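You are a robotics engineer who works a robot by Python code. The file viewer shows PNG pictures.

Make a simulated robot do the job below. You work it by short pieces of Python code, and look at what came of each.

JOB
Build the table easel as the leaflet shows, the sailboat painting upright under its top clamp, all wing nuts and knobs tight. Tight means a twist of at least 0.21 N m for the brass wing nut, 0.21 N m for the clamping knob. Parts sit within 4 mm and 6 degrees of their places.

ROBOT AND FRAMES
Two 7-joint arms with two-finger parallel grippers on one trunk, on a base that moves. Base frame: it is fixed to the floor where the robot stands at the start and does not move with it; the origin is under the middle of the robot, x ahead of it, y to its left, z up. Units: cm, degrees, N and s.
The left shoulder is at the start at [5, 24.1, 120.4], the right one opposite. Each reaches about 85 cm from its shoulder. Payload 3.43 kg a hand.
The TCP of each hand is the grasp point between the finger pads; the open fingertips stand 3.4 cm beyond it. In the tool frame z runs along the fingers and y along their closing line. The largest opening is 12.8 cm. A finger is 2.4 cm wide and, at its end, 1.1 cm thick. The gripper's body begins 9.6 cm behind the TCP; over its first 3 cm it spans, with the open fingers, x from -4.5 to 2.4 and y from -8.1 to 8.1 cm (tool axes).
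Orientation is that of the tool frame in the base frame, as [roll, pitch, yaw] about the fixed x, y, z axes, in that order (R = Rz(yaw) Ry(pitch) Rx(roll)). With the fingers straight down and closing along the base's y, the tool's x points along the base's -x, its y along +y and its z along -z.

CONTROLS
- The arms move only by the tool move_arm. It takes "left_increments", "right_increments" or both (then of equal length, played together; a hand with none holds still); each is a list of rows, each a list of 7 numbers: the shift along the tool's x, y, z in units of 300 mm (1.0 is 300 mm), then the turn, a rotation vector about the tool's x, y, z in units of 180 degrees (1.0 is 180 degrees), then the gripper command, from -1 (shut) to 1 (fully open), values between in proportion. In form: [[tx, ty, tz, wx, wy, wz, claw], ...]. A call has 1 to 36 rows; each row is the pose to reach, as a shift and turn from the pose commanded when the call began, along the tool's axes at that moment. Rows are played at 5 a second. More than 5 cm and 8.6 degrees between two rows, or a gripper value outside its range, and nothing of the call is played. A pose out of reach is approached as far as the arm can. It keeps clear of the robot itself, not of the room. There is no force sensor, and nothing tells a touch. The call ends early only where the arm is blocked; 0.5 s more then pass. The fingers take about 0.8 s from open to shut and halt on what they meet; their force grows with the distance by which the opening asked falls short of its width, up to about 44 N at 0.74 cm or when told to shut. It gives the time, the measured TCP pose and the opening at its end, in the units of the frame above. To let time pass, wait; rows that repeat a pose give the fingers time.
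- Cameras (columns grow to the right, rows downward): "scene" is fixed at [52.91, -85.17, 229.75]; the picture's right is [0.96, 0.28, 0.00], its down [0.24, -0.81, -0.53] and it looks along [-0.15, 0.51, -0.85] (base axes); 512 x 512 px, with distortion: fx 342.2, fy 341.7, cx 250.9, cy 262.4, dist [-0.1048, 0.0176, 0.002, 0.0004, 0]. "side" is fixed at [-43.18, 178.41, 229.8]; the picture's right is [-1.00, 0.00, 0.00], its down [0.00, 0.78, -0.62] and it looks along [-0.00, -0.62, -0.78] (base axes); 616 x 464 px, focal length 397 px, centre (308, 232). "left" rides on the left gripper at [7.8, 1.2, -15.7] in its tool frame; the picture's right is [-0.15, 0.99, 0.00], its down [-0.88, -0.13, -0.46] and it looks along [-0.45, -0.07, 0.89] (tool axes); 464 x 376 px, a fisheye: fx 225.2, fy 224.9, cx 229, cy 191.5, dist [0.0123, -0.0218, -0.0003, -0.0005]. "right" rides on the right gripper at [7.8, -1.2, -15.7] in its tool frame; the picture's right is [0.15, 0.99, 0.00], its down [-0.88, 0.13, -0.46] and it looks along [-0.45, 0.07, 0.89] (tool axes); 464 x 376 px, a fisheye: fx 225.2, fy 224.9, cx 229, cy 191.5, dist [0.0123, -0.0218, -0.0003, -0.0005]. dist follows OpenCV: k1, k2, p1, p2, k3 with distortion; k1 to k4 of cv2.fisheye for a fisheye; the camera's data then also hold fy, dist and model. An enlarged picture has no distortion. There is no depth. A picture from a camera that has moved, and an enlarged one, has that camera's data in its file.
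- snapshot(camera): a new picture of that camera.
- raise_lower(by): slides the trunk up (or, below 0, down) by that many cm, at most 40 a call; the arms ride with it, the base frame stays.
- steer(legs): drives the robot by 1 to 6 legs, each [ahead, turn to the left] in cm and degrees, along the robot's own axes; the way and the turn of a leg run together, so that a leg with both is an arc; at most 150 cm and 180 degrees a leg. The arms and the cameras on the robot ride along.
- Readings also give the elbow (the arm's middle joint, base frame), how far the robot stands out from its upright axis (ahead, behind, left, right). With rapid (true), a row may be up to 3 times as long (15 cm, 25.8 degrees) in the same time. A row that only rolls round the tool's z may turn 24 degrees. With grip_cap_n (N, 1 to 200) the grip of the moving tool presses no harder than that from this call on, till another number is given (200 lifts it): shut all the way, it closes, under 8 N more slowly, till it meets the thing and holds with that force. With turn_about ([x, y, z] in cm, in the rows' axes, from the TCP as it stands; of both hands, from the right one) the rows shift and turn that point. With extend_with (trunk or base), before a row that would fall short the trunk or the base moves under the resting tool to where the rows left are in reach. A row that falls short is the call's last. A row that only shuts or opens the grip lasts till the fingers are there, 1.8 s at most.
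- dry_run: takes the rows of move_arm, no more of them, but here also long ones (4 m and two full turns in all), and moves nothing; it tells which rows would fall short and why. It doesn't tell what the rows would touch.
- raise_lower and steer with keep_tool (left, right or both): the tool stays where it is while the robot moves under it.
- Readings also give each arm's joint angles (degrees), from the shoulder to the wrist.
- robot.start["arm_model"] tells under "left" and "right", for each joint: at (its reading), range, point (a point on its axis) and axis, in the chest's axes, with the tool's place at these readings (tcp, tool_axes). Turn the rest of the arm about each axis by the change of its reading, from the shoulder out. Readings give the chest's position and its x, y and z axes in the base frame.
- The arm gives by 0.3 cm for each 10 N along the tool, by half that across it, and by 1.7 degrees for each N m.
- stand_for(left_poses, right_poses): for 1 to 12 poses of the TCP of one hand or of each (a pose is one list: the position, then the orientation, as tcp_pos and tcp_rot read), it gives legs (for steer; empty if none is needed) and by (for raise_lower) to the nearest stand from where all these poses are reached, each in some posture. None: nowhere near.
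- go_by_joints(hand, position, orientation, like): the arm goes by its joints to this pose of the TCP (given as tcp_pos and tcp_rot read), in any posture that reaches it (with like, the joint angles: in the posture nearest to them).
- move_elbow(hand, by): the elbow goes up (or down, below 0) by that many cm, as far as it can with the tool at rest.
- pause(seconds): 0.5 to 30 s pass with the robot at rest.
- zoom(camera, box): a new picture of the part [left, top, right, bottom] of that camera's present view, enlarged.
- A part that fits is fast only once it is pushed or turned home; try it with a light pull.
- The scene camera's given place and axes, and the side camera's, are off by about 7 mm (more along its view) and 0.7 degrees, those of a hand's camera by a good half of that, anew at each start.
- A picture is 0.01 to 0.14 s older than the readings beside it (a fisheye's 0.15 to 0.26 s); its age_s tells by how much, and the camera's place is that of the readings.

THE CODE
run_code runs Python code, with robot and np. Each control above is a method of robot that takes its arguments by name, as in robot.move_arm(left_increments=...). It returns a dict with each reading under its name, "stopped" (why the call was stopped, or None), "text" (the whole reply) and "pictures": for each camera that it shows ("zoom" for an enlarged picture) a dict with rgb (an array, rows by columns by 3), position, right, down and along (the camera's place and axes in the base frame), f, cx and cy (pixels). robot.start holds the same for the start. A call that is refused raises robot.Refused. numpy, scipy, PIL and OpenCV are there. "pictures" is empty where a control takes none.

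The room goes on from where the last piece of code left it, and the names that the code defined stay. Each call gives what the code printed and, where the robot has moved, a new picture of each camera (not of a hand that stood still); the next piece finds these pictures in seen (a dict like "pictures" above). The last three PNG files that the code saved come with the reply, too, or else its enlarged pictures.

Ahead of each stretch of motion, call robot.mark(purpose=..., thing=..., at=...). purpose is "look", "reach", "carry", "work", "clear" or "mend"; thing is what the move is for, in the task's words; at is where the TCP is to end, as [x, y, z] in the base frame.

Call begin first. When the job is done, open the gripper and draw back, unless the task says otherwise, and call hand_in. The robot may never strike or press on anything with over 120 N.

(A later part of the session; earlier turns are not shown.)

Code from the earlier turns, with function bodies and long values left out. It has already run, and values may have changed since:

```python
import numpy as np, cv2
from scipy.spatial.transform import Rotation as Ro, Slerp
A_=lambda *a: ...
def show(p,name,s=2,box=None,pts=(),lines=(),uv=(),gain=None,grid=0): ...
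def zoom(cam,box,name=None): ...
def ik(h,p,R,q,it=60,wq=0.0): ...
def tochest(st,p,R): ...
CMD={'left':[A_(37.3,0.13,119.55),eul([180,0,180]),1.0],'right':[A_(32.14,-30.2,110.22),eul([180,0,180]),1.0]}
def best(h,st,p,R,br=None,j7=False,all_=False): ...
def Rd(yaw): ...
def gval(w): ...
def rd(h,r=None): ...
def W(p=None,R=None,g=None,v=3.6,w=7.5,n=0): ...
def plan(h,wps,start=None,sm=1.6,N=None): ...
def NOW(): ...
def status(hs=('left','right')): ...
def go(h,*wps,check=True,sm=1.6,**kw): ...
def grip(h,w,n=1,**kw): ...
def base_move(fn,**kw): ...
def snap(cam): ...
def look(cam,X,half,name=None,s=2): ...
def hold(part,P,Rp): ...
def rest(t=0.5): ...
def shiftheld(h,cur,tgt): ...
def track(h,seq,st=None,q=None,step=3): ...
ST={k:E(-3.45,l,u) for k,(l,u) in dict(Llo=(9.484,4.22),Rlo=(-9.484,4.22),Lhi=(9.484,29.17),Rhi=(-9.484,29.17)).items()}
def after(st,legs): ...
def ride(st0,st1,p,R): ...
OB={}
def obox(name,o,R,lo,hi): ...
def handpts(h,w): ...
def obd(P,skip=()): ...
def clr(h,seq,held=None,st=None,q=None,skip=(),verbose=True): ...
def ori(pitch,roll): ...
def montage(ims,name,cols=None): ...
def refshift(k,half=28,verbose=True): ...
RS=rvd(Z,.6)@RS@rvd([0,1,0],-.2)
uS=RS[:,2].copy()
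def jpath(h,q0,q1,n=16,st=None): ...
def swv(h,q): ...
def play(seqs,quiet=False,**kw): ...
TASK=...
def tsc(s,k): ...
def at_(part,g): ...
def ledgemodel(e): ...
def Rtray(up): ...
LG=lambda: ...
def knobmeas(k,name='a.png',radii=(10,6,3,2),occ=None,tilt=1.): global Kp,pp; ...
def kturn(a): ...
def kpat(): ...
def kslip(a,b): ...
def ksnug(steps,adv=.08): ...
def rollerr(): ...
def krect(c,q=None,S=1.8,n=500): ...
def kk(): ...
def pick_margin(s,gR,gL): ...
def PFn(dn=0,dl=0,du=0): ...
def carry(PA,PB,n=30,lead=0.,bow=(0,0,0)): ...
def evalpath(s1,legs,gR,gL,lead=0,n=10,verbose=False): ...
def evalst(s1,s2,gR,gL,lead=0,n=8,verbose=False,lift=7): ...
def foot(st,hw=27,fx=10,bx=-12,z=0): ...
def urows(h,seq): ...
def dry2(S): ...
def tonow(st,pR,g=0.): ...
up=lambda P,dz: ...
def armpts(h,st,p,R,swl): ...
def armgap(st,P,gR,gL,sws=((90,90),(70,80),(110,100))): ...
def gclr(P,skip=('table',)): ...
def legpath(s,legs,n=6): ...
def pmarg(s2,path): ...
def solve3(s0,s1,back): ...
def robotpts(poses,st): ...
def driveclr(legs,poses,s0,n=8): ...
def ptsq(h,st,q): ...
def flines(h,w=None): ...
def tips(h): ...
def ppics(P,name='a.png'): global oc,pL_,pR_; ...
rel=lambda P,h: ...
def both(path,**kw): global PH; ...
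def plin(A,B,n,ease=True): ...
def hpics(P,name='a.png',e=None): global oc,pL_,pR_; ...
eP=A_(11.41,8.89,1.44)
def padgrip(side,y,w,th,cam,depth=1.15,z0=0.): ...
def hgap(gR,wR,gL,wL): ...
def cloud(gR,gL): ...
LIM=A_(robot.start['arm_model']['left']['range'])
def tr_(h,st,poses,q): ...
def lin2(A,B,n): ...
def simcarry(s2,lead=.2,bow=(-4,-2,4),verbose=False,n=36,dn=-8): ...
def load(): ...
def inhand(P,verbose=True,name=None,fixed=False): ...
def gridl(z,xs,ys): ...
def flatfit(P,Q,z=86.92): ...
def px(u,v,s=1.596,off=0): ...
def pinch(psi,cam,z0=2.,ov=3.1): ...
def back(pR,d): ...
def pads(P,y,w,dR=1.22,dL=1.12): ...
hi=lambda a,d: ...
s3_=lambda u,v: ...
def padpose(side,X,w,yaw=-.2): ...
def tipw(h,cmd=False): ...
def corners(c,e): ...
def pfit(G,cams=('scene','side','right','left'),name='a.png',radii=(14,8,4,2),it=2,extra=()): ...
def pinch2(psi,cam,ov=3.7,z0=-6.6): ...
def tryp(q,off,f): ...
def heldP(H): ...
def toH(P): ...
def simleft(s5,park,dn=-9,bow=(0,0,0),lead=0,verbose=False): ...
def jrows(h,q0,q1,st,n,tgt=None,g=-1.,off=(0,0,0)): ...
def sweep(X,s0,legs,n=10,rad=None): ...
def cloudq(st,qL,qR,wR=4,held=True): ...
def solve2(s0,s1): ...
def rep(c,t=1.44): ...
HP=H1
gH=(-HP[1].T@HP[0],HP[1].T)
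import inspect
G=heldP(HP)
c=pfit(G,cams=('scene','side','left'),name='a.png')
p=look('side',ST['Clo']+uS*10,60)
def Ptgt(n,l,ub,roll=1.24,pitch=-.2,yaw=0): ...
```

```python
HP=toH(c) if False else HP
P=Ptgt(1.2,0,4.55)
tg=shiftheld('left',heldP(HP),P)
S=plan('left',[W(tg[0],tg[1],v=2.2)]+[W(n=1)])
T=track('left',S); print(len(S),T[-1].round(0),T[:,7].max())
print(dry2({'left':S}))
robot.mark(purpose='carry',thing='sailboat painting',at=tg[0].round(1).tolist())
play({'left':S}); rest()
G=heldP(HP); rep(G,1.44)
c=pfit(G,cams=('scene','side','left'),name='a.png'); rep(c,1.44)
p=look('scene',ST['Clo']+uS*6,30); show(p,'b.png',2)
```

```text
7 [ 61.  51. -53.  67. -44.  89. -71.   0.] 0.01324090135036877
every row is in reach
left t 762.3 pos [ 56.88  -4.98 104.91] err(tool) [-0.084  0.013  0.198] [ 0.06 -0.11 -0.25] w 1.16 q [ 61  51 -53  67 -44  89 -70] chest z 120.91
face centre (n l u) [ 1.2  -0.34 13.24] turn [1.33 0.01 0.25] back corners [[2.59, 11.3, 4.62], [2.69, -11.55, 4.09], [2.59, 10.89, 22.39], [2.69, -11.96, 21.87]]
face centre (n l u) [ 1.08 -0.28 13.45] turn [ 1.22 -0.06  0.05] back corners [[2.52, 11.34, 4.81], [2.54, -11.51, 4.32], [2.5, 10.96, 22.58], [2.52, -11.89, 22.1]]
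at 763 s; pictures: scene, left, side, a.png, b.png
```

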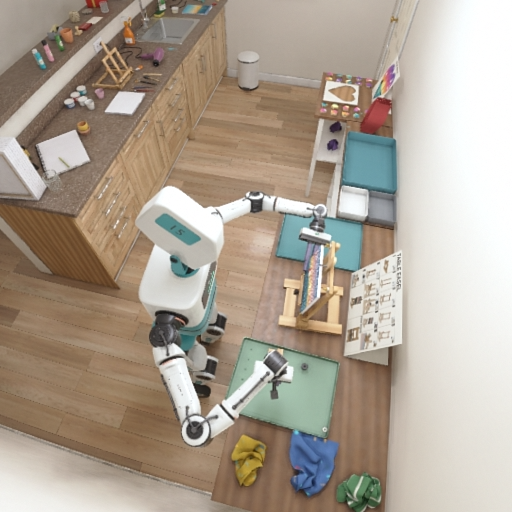

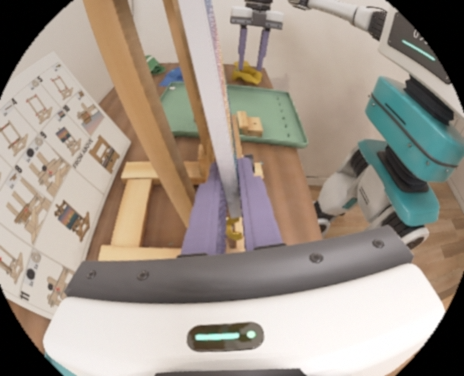

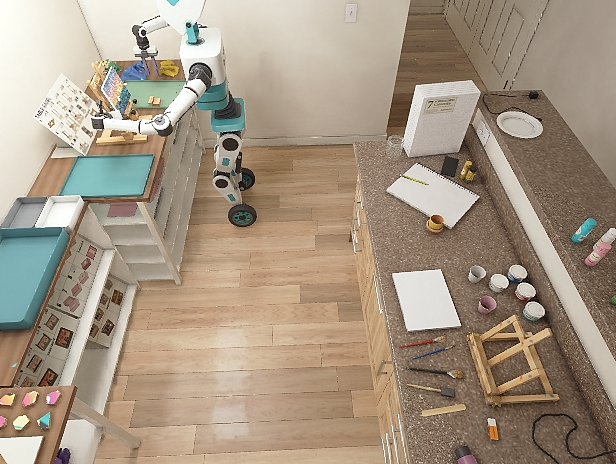

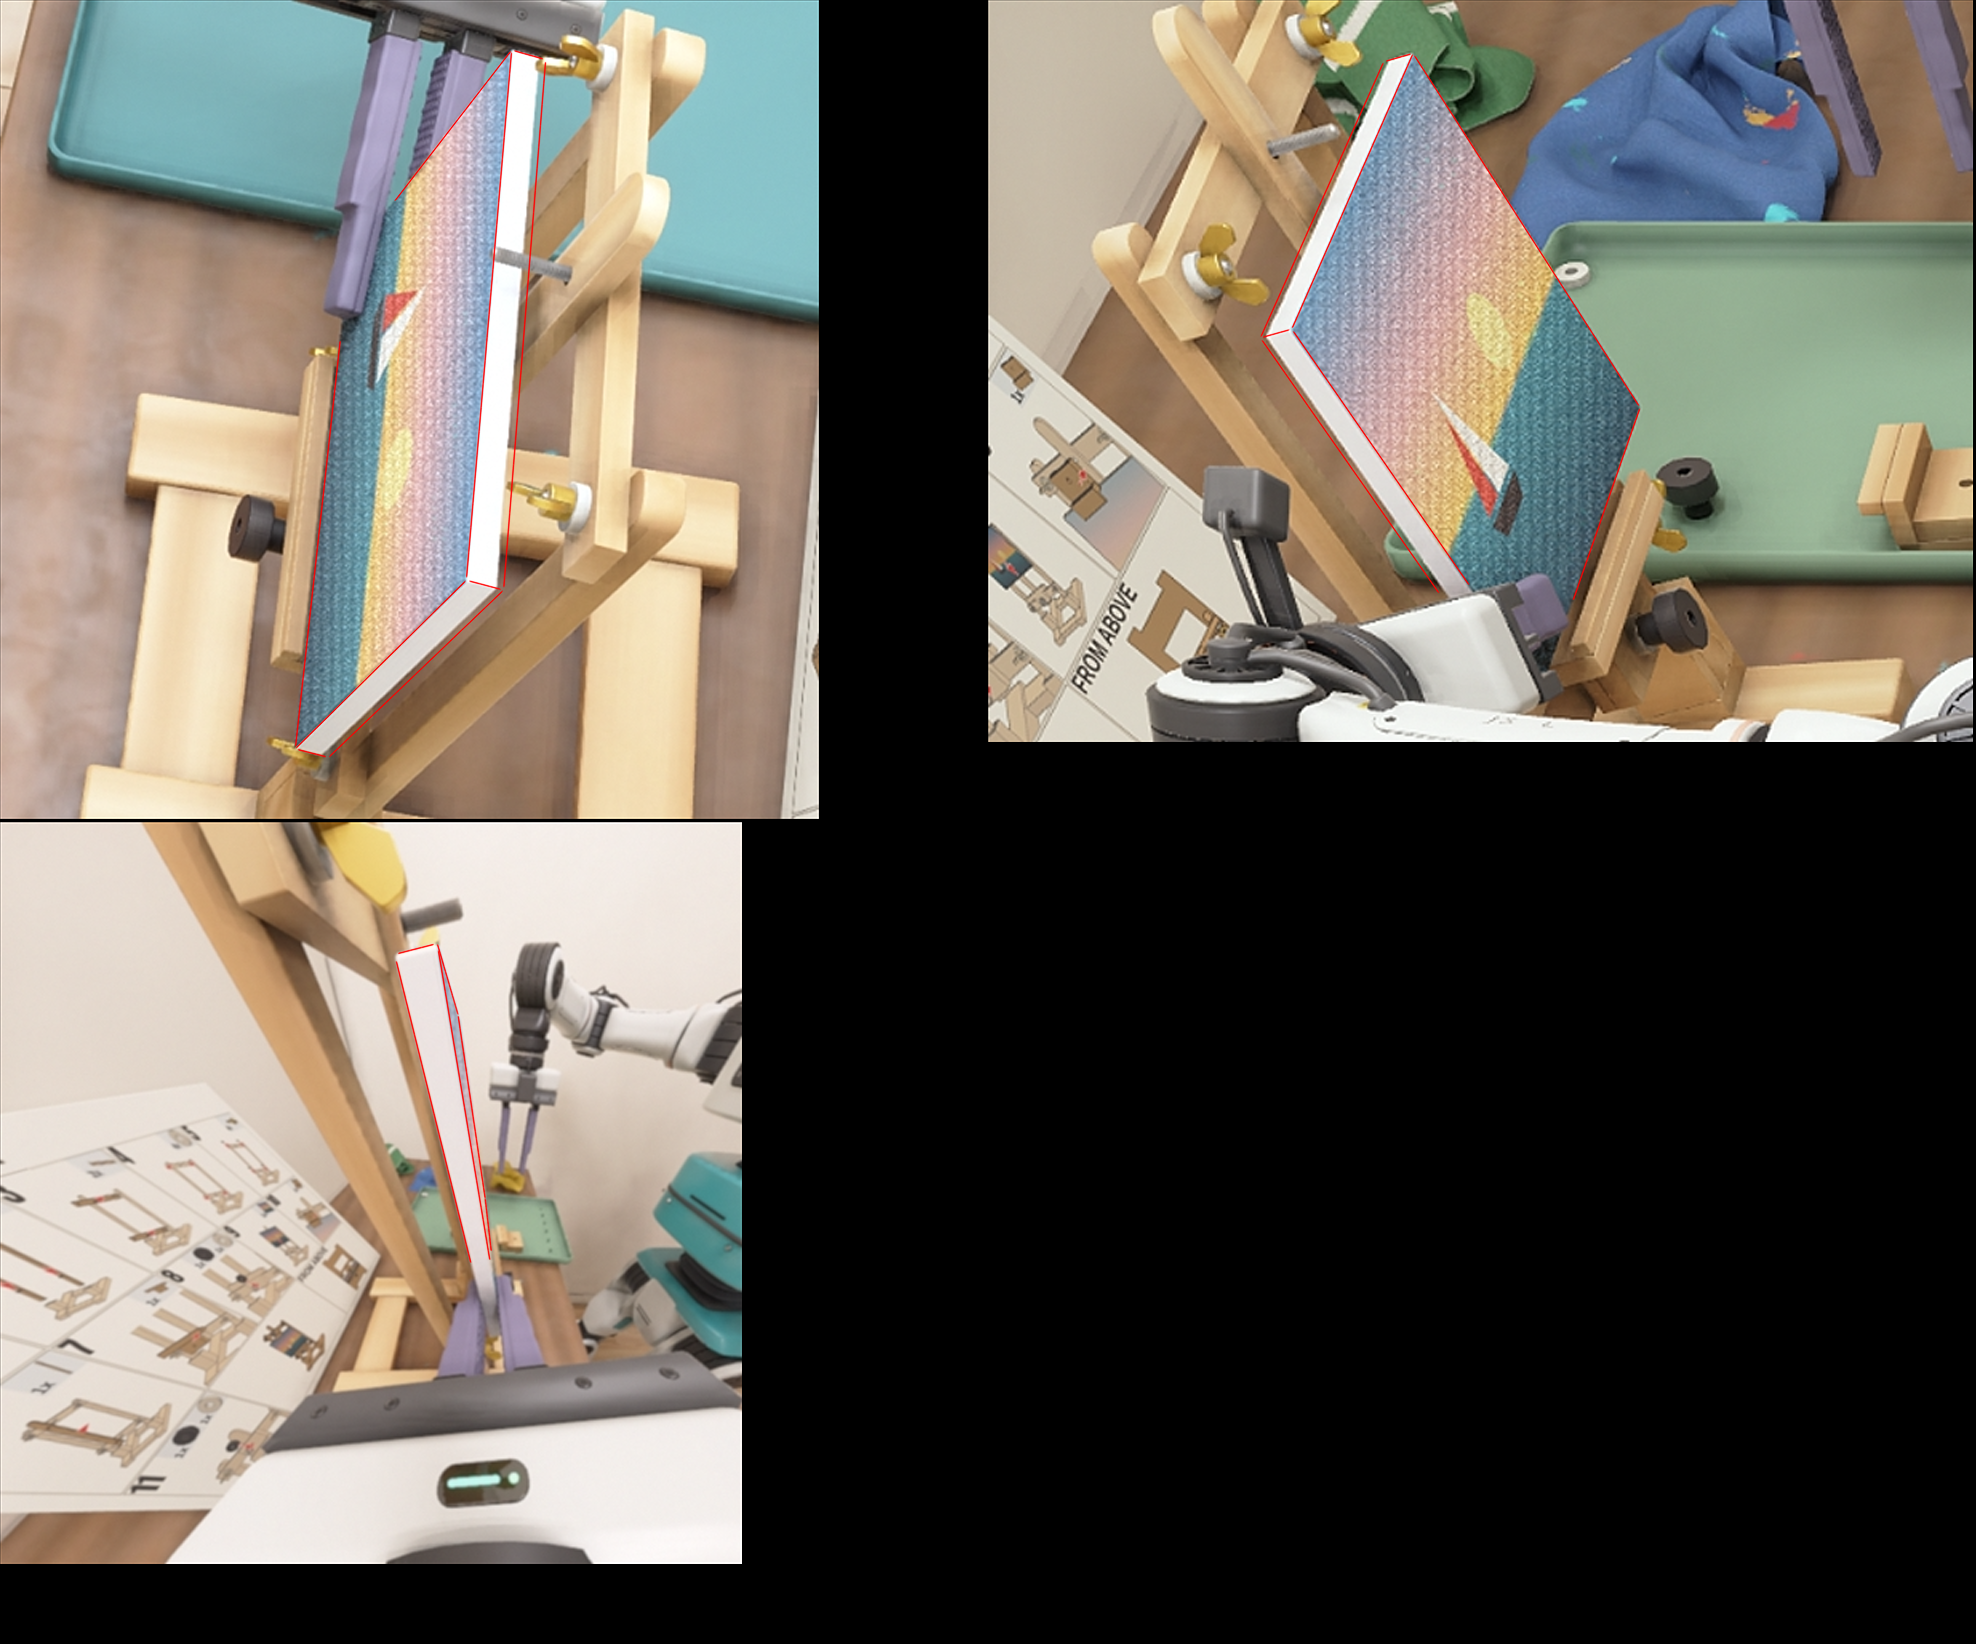

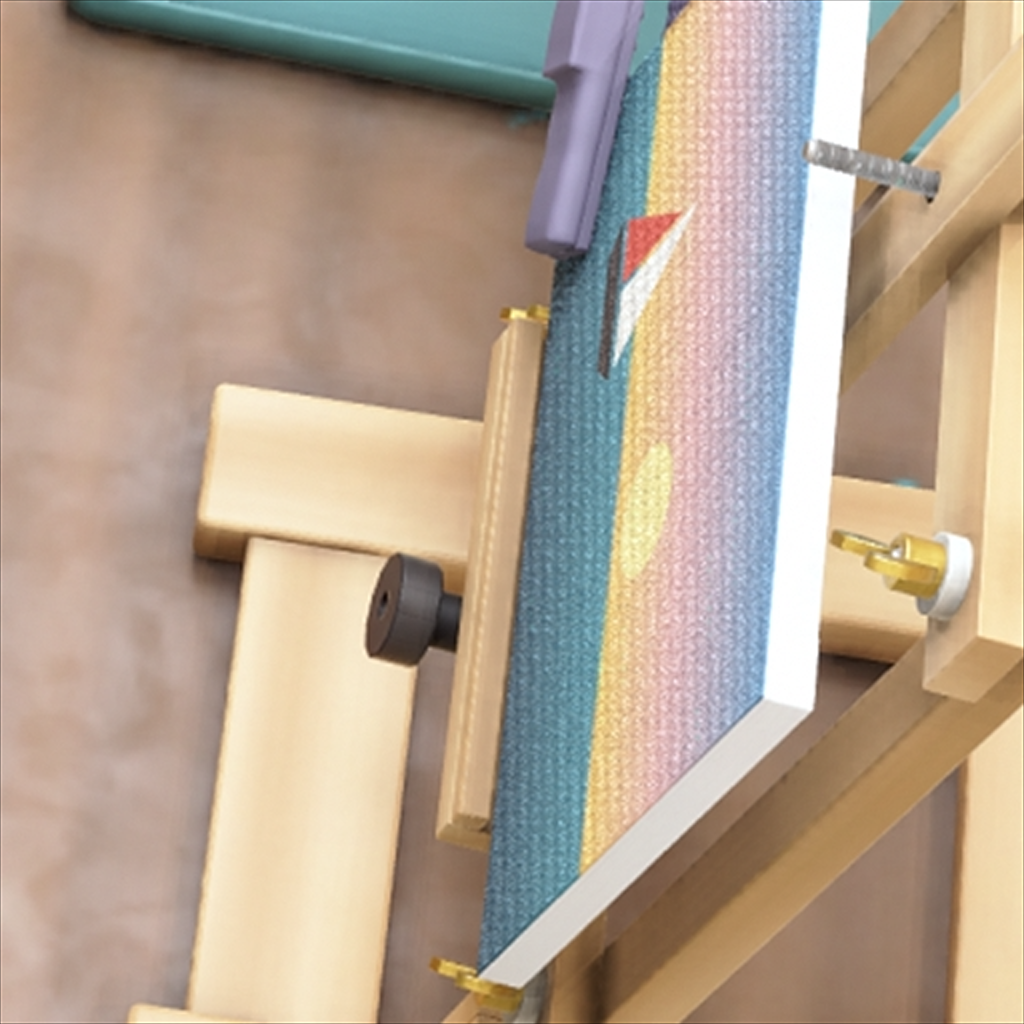

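```python
cur=c
# account for the present tracking error: shift from the measured tool pose
pT,RT=rd('left'); Hc=toH(cur); 
P1=Ptgt(1.52,0.10,4.40,pitch=0.1); P2=Ptgt(1.52,0.10,3.33,pitch=0.1)
t1=shiftheld('left',cur,P1); t2=shiftheld('left',cur,P2)
S=plan('left',[W(t1[0],t1[1],v=.4),W(t2[0],t2[1],v=.4),W(n=1)],sm=.6)
print(len(S)); 
for s in S: print((RS.T@(s[0]-CMD['left'][0])).round(2))
robot.mark(purpose='carry',thing='sailboat painting',at=t2[0].round(1).tolist())
play({'left':S}); rest()
G=heldP(Hc); rep(G,1.44)
c=pfit(G,cams=('scene','side','left'),name='a.png'); rep(c,1.44)
p=look('scene',ST['Clo']+uS*4,22); show(p,'b.png',2)
p=look('side',ST['Clo']+uS*4,14); show(p,'c.png',2)
print(refshift('Ctop'),refshift('Llow'))
```

```text
6
[ 0.22  0.09 -0.08]
[ 0.45  0.19 -0.27]
[ 0.45  0.19 -0.64]
[ 0.45  0.19 -1.01]
[ 0.45  0.19 -1.23]
[ 0.45  0.19 -1.23]
left t 764.1 pos [ 57.01  -4.71 103.56] err(tool) [-0.159  0.011  0.154] [0.18 0.06 0.02] w 1.16 q [ 60  51 -53  65 -45  90 -72] chest z 120.91
face centre (n l u) [ 1.47 -0.04 12.17] turn [ 1.18 -0.11 -0.17] back corners [[2.96, 11.56, 3.52], [2.9, -11.29, 3.05], [2.93, 11.2, 21.3], [2.86, -11.66, 20.83]]
face centre (n l u) [ 1.58 -0.02 12.13] turn [1.27 0.02 0.06] back corners [[3.0, 11.6, 3.5], [3.03, -11.25, 2.99], [3.01, 11.21, 21.27], [3.03, -11.64, 20.77]]
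Ctop shift (n,l,u) [-0.021 -0.001  0.005] [0.99, 0.98] 0.1
Llow shift (n,l,u) [ 0.251 -0.836  0.055] [0.35, 0.27] 8.1
[-0.021 -0.001  0.005] [ 0.251 -0.836  0.055]
at 765 s; pictures: scene, left, side, a.png, b.png, c.png
```

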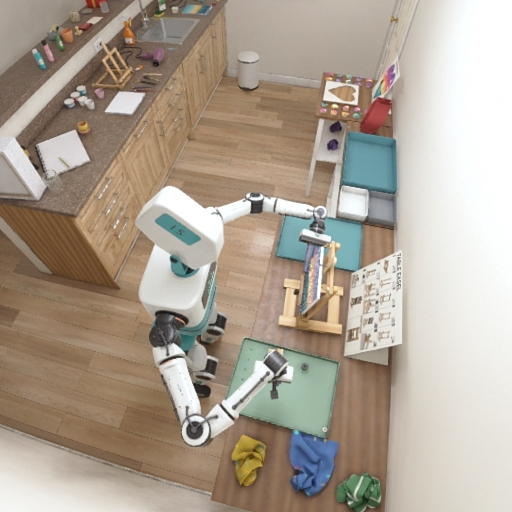

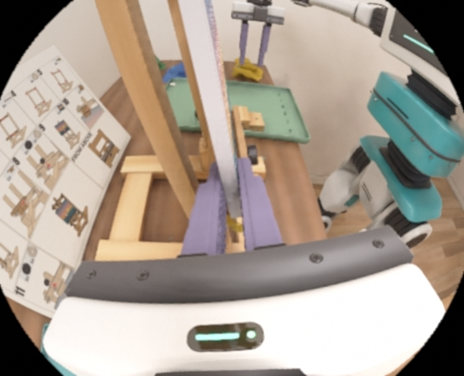

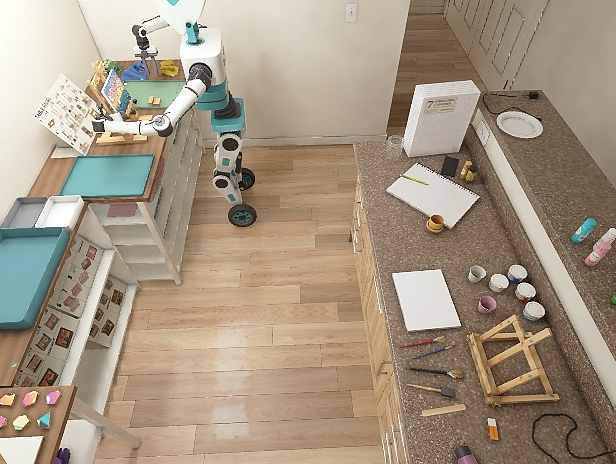

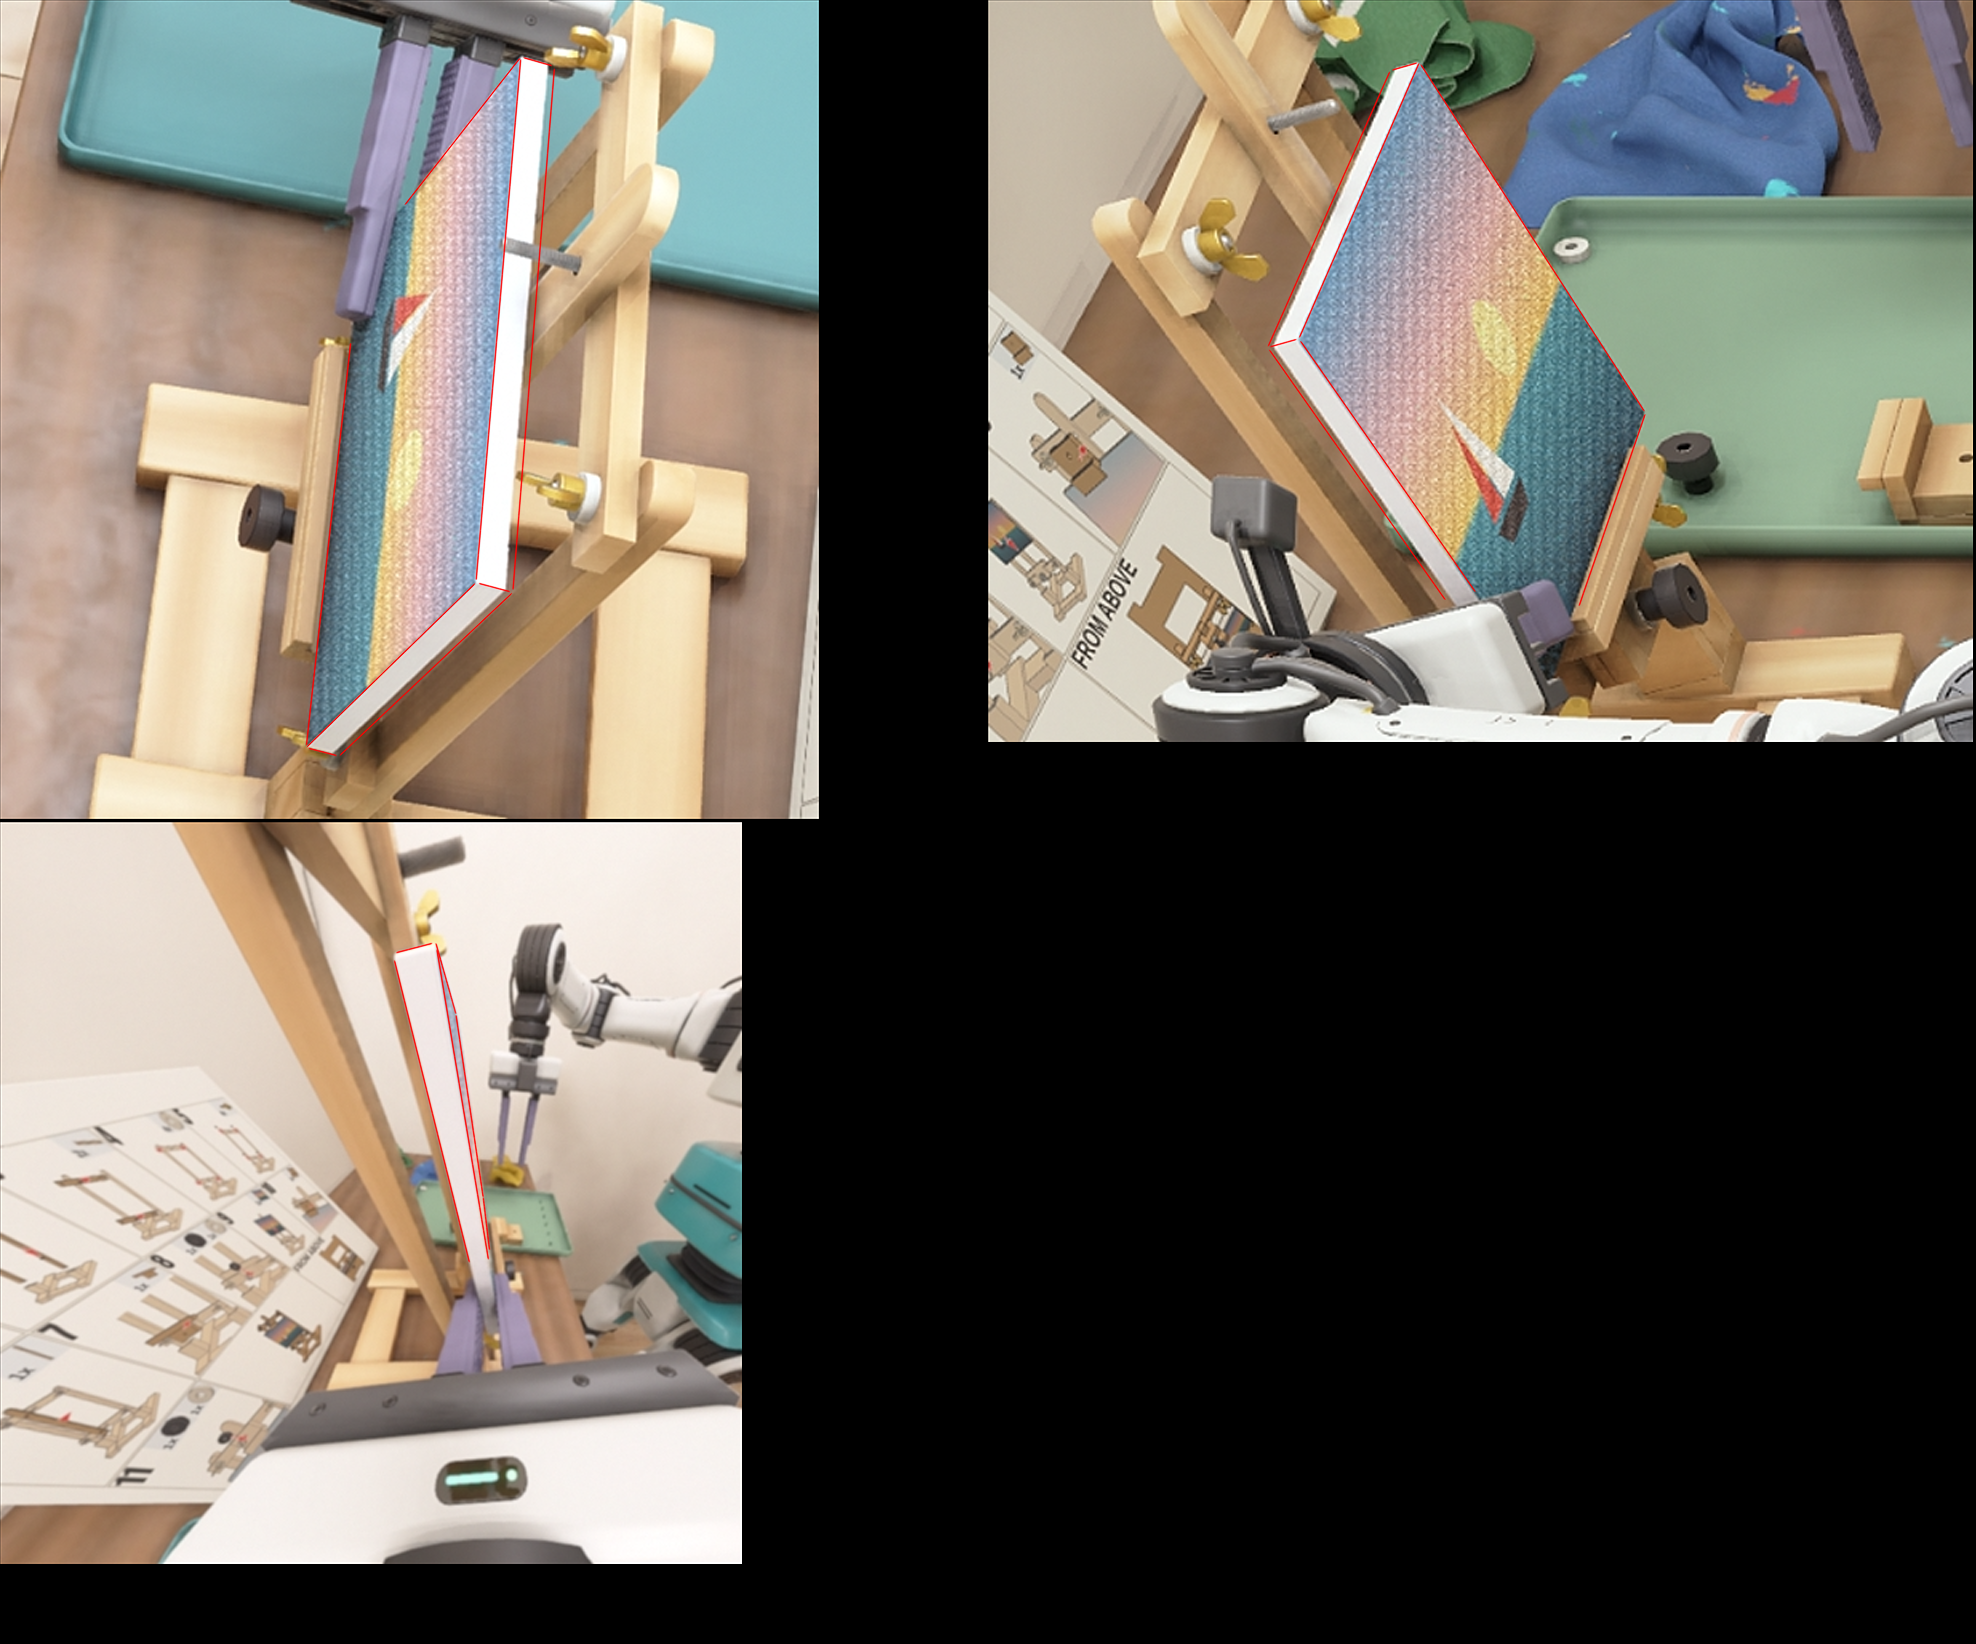

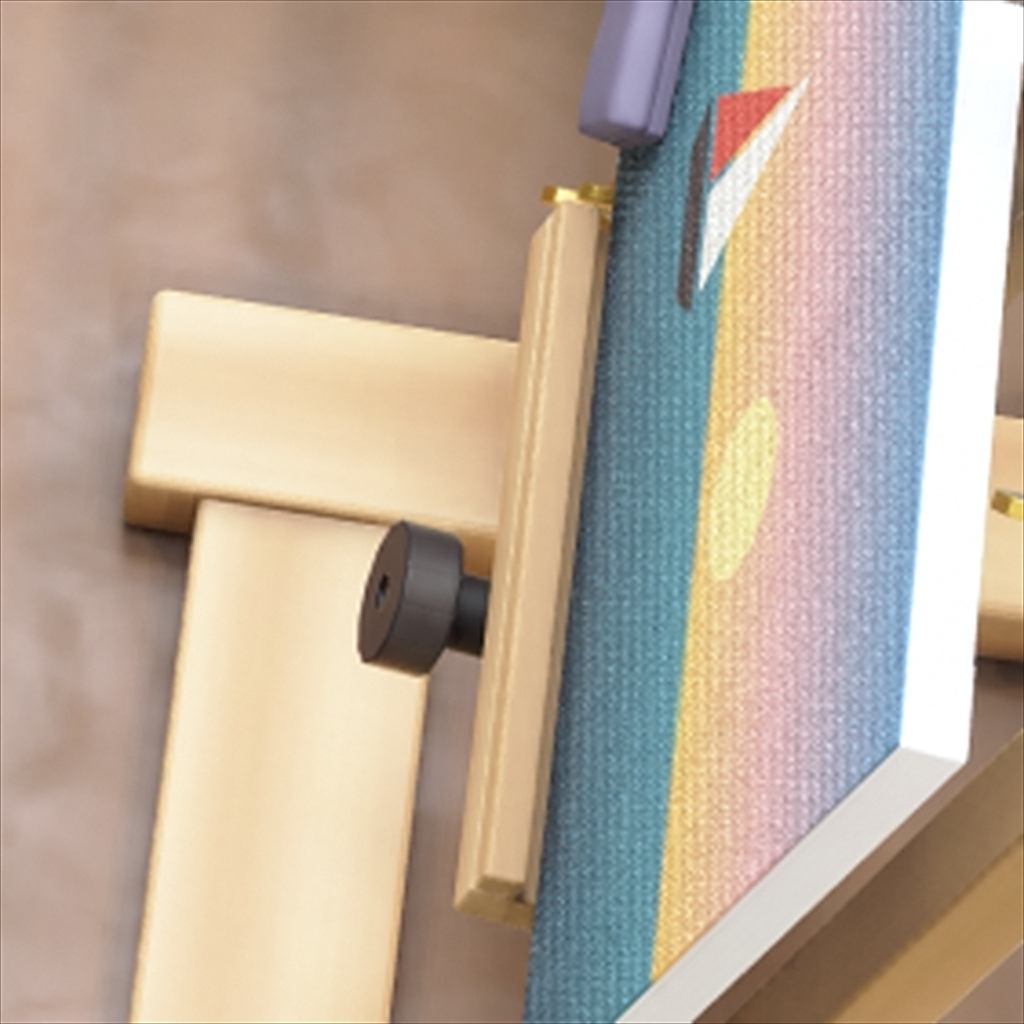

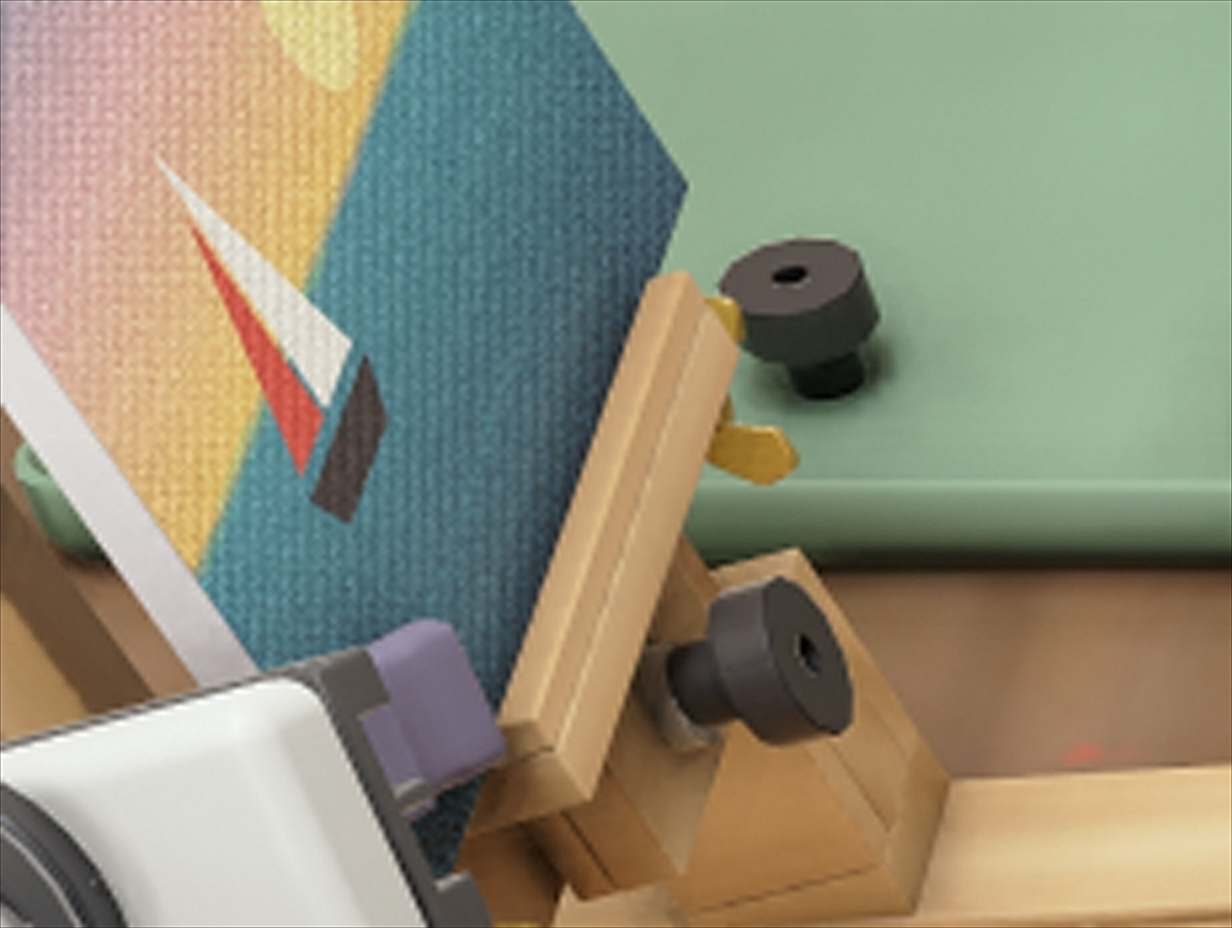

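```python
PP=c
robot.mark(purpose='clear',thing='sailboat painting',at=CMD['left'][0].round(1).tolist())
grip('left',2.4,n=3); rest()
c=pfit(PP,cams=('scene','side','left'),name='a.png'); rep(c,1.44)
print(refshift('Ctop'))
p=snap('left'); show(p,'b.png',2)
print(tsc.__doc__, list(TASK)); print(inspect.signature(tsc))
```

```text
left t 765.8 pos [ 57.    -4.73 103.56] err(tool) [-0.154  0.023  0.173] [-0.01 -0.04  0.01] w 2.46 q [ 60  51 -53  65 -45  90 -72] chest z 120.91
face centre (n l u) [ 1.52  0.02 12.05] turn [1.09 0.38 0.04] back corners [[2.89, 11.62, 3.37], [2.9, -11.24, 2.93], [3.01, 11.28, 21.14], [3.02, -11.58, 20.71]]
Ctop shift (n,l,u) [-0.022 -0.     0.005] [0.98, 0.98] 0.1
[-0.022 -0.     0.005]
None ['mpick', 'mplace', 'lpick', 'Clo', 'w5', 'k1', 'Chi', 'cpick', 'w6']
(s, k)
at 766 s; pictures: scene, left, side, a.png, b.png
```

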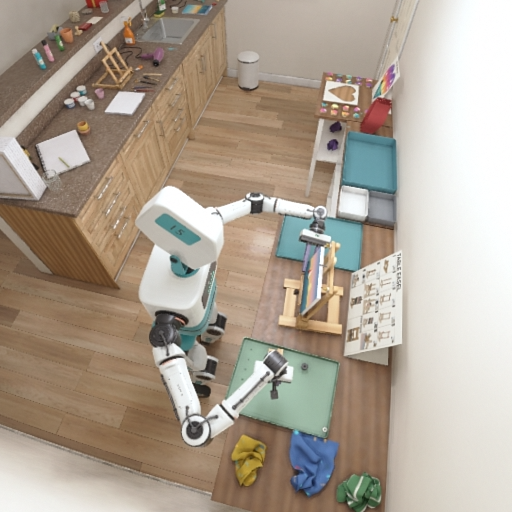

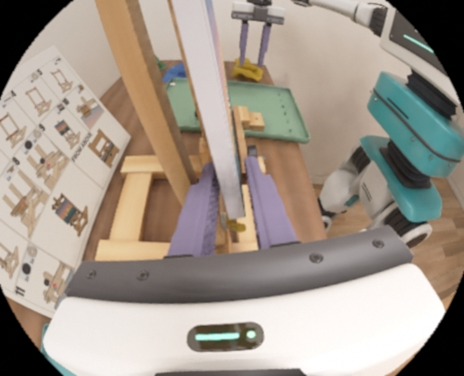

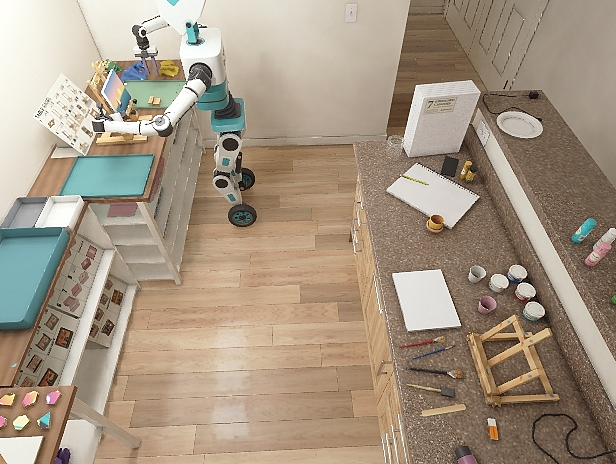

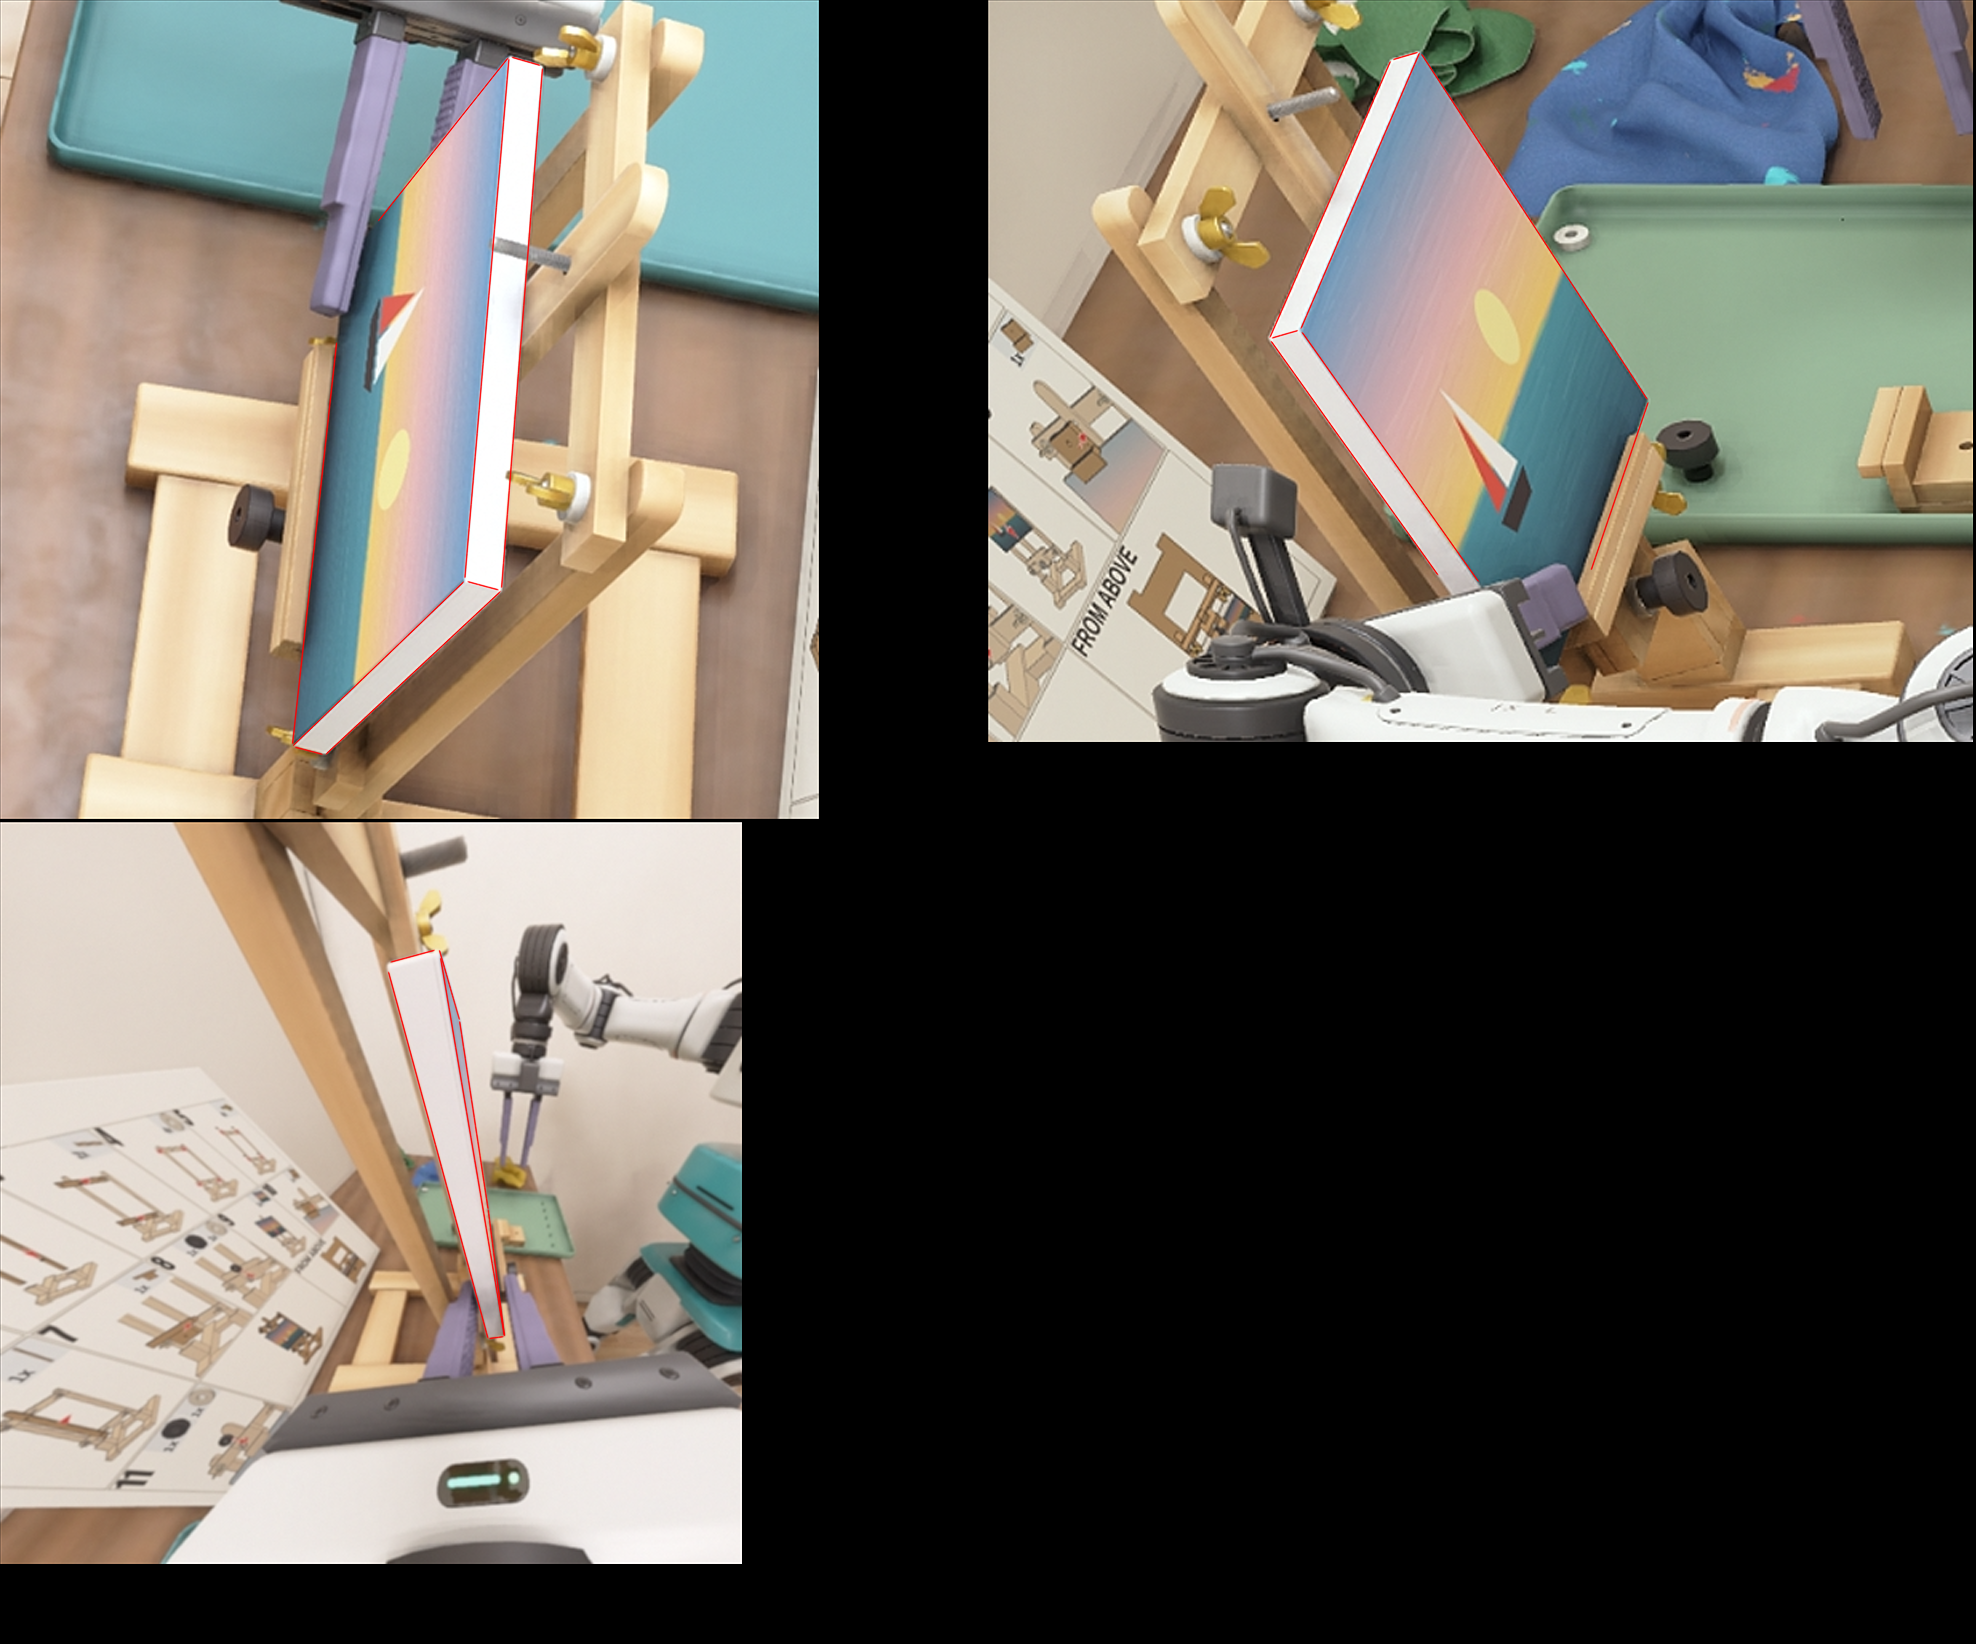

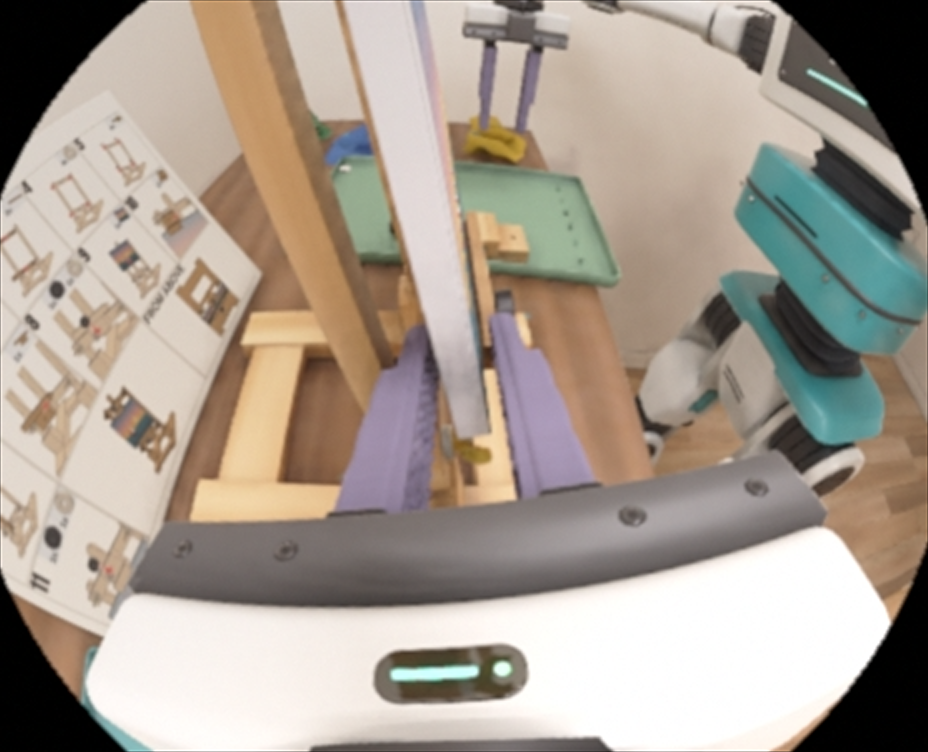

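```python
PP=c
for k in ('Chi','cpick','w6','k1'):
    print(k,TASK[k] if len(str(TASK[k]))<1500 else str(TASK[k])[:1500])
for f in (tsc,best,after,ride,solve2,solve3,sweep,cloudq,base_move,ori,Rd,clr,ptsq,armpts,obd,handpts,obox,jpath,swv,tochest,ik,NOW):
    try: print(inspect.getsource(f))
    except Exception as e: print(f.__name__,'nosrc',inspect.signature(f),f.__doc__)
print(NOW()); print(LIM)
```

```text
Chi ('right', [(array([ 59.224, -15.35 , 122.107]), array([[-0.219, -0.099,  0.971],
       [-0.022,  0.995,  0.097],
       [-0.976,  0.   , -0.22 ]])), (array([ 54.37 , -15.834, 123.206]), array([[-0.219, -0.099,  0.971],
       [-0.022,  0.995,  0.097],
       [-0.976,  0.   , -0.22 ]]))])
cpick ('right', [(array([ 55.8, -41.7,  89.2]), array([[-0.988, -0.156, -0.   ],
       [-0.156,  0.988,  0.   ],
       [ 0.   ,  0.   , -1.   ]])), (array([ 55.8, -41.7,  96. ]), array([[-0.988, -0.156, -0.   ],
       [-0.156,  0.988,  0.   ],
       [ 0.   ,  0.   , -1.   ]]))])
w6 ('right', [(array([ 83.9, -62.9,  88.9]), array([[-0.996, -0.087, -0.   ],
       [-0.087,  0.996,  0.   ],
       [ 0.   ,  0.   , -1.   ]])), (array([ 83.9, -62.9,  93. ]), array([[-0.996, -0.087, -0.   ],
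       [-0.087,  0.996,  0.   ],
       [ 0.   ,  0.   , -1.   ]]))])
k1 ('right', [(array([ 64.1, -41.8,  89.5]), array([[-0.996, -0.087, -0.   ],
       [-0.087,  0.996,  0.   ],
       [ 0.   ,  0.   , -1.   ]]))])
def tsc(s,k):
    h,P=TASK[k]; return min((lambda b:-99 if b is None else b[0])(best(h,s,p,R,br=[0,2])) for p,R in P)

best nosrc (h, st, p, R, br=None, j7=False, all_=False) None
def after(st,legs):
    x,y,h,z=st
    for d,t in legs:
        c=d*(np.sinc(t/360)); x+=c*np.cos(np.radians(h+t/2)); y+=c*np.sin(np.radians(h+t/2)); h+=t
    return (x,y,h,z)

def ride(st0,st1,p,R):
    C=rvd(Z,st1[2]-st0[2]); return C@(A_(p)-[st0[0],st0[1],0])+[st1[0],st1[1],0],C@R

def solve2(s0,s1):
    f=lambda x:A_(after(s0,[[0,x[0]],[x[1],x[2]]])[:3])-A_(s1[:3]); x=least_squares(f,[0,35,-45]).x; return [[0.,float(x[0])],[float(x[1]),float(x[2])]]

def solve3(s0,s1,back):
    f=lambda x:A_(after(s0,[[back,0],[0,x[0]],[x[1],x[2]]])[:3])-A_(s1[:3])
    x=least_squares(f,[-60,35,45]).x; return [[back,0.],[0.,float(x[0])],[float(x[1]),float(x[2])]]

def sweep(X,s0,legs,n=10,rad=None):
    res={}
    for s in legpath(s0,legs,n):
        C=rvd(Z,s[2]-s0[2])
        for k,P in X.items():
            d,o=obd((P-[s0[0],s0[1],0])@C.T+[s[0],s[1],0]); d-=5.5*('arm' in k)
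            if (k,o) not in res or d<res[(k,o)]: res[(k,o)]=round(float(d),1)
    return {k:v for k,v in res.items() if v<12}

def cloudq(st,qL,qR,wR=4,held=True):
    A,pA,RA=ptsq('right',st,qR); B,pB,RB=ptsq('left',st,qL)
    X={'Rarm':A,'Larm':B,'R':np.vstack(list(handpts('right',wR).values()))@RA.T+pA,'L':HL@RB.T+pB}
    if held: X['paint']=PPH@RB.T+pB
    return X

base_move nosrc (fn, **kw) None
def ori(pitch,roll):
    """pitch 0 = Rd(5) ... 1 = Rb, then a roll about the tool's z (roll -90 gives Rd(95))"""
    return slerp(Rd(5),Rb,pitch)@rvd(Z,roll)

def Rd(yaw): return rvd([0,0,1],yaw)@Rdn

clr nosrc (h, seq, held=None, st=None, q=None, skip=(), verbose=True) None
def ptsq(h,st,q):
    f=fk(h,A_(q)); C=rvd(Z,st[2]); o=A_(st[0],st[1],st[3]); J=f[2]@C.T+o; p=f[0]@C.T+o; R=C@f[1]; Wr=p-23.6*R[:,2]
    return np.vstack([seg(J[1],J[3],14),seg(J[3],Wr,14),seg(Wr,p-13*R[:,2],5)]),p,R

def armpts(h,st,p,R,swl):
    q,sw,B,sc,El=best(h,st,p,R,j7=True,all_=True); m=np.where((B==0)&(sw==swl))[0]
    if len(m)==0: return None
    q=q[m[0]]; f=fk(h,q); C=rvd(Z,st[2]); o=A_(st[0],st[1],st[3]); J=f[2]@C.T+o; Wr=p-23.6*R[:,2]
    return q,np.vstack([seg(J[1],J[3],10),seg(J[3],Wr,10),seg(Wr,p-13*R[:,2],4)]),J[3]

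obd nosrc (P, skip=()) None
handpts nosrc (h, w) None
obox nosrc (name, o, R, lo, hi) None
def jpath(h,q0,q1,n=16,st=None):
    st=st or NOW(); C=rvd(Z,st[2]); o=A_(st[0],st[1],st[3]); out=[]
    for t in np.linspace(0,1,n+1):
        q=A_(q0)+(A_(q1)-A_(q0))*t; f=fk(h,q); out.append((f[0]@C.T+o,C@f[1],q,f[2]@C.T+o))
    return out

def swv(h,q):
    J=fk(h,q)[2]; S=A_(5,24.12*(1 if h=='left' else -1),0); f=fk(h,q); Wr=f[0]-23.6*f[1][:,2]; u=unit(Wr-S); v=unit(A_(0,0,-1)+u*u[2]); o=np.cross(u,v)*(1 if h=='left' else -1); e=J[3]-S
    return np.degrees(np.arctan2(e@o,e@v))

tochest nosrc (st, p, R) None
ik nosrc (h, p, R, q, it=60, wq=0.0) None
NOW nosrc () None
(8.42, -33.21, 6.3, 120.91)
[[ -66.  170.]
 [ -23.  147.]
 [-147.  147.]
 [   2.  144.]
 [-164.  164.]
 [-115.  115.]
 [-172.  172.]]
at 766 s; pictures: none, as the robot has not moved
```

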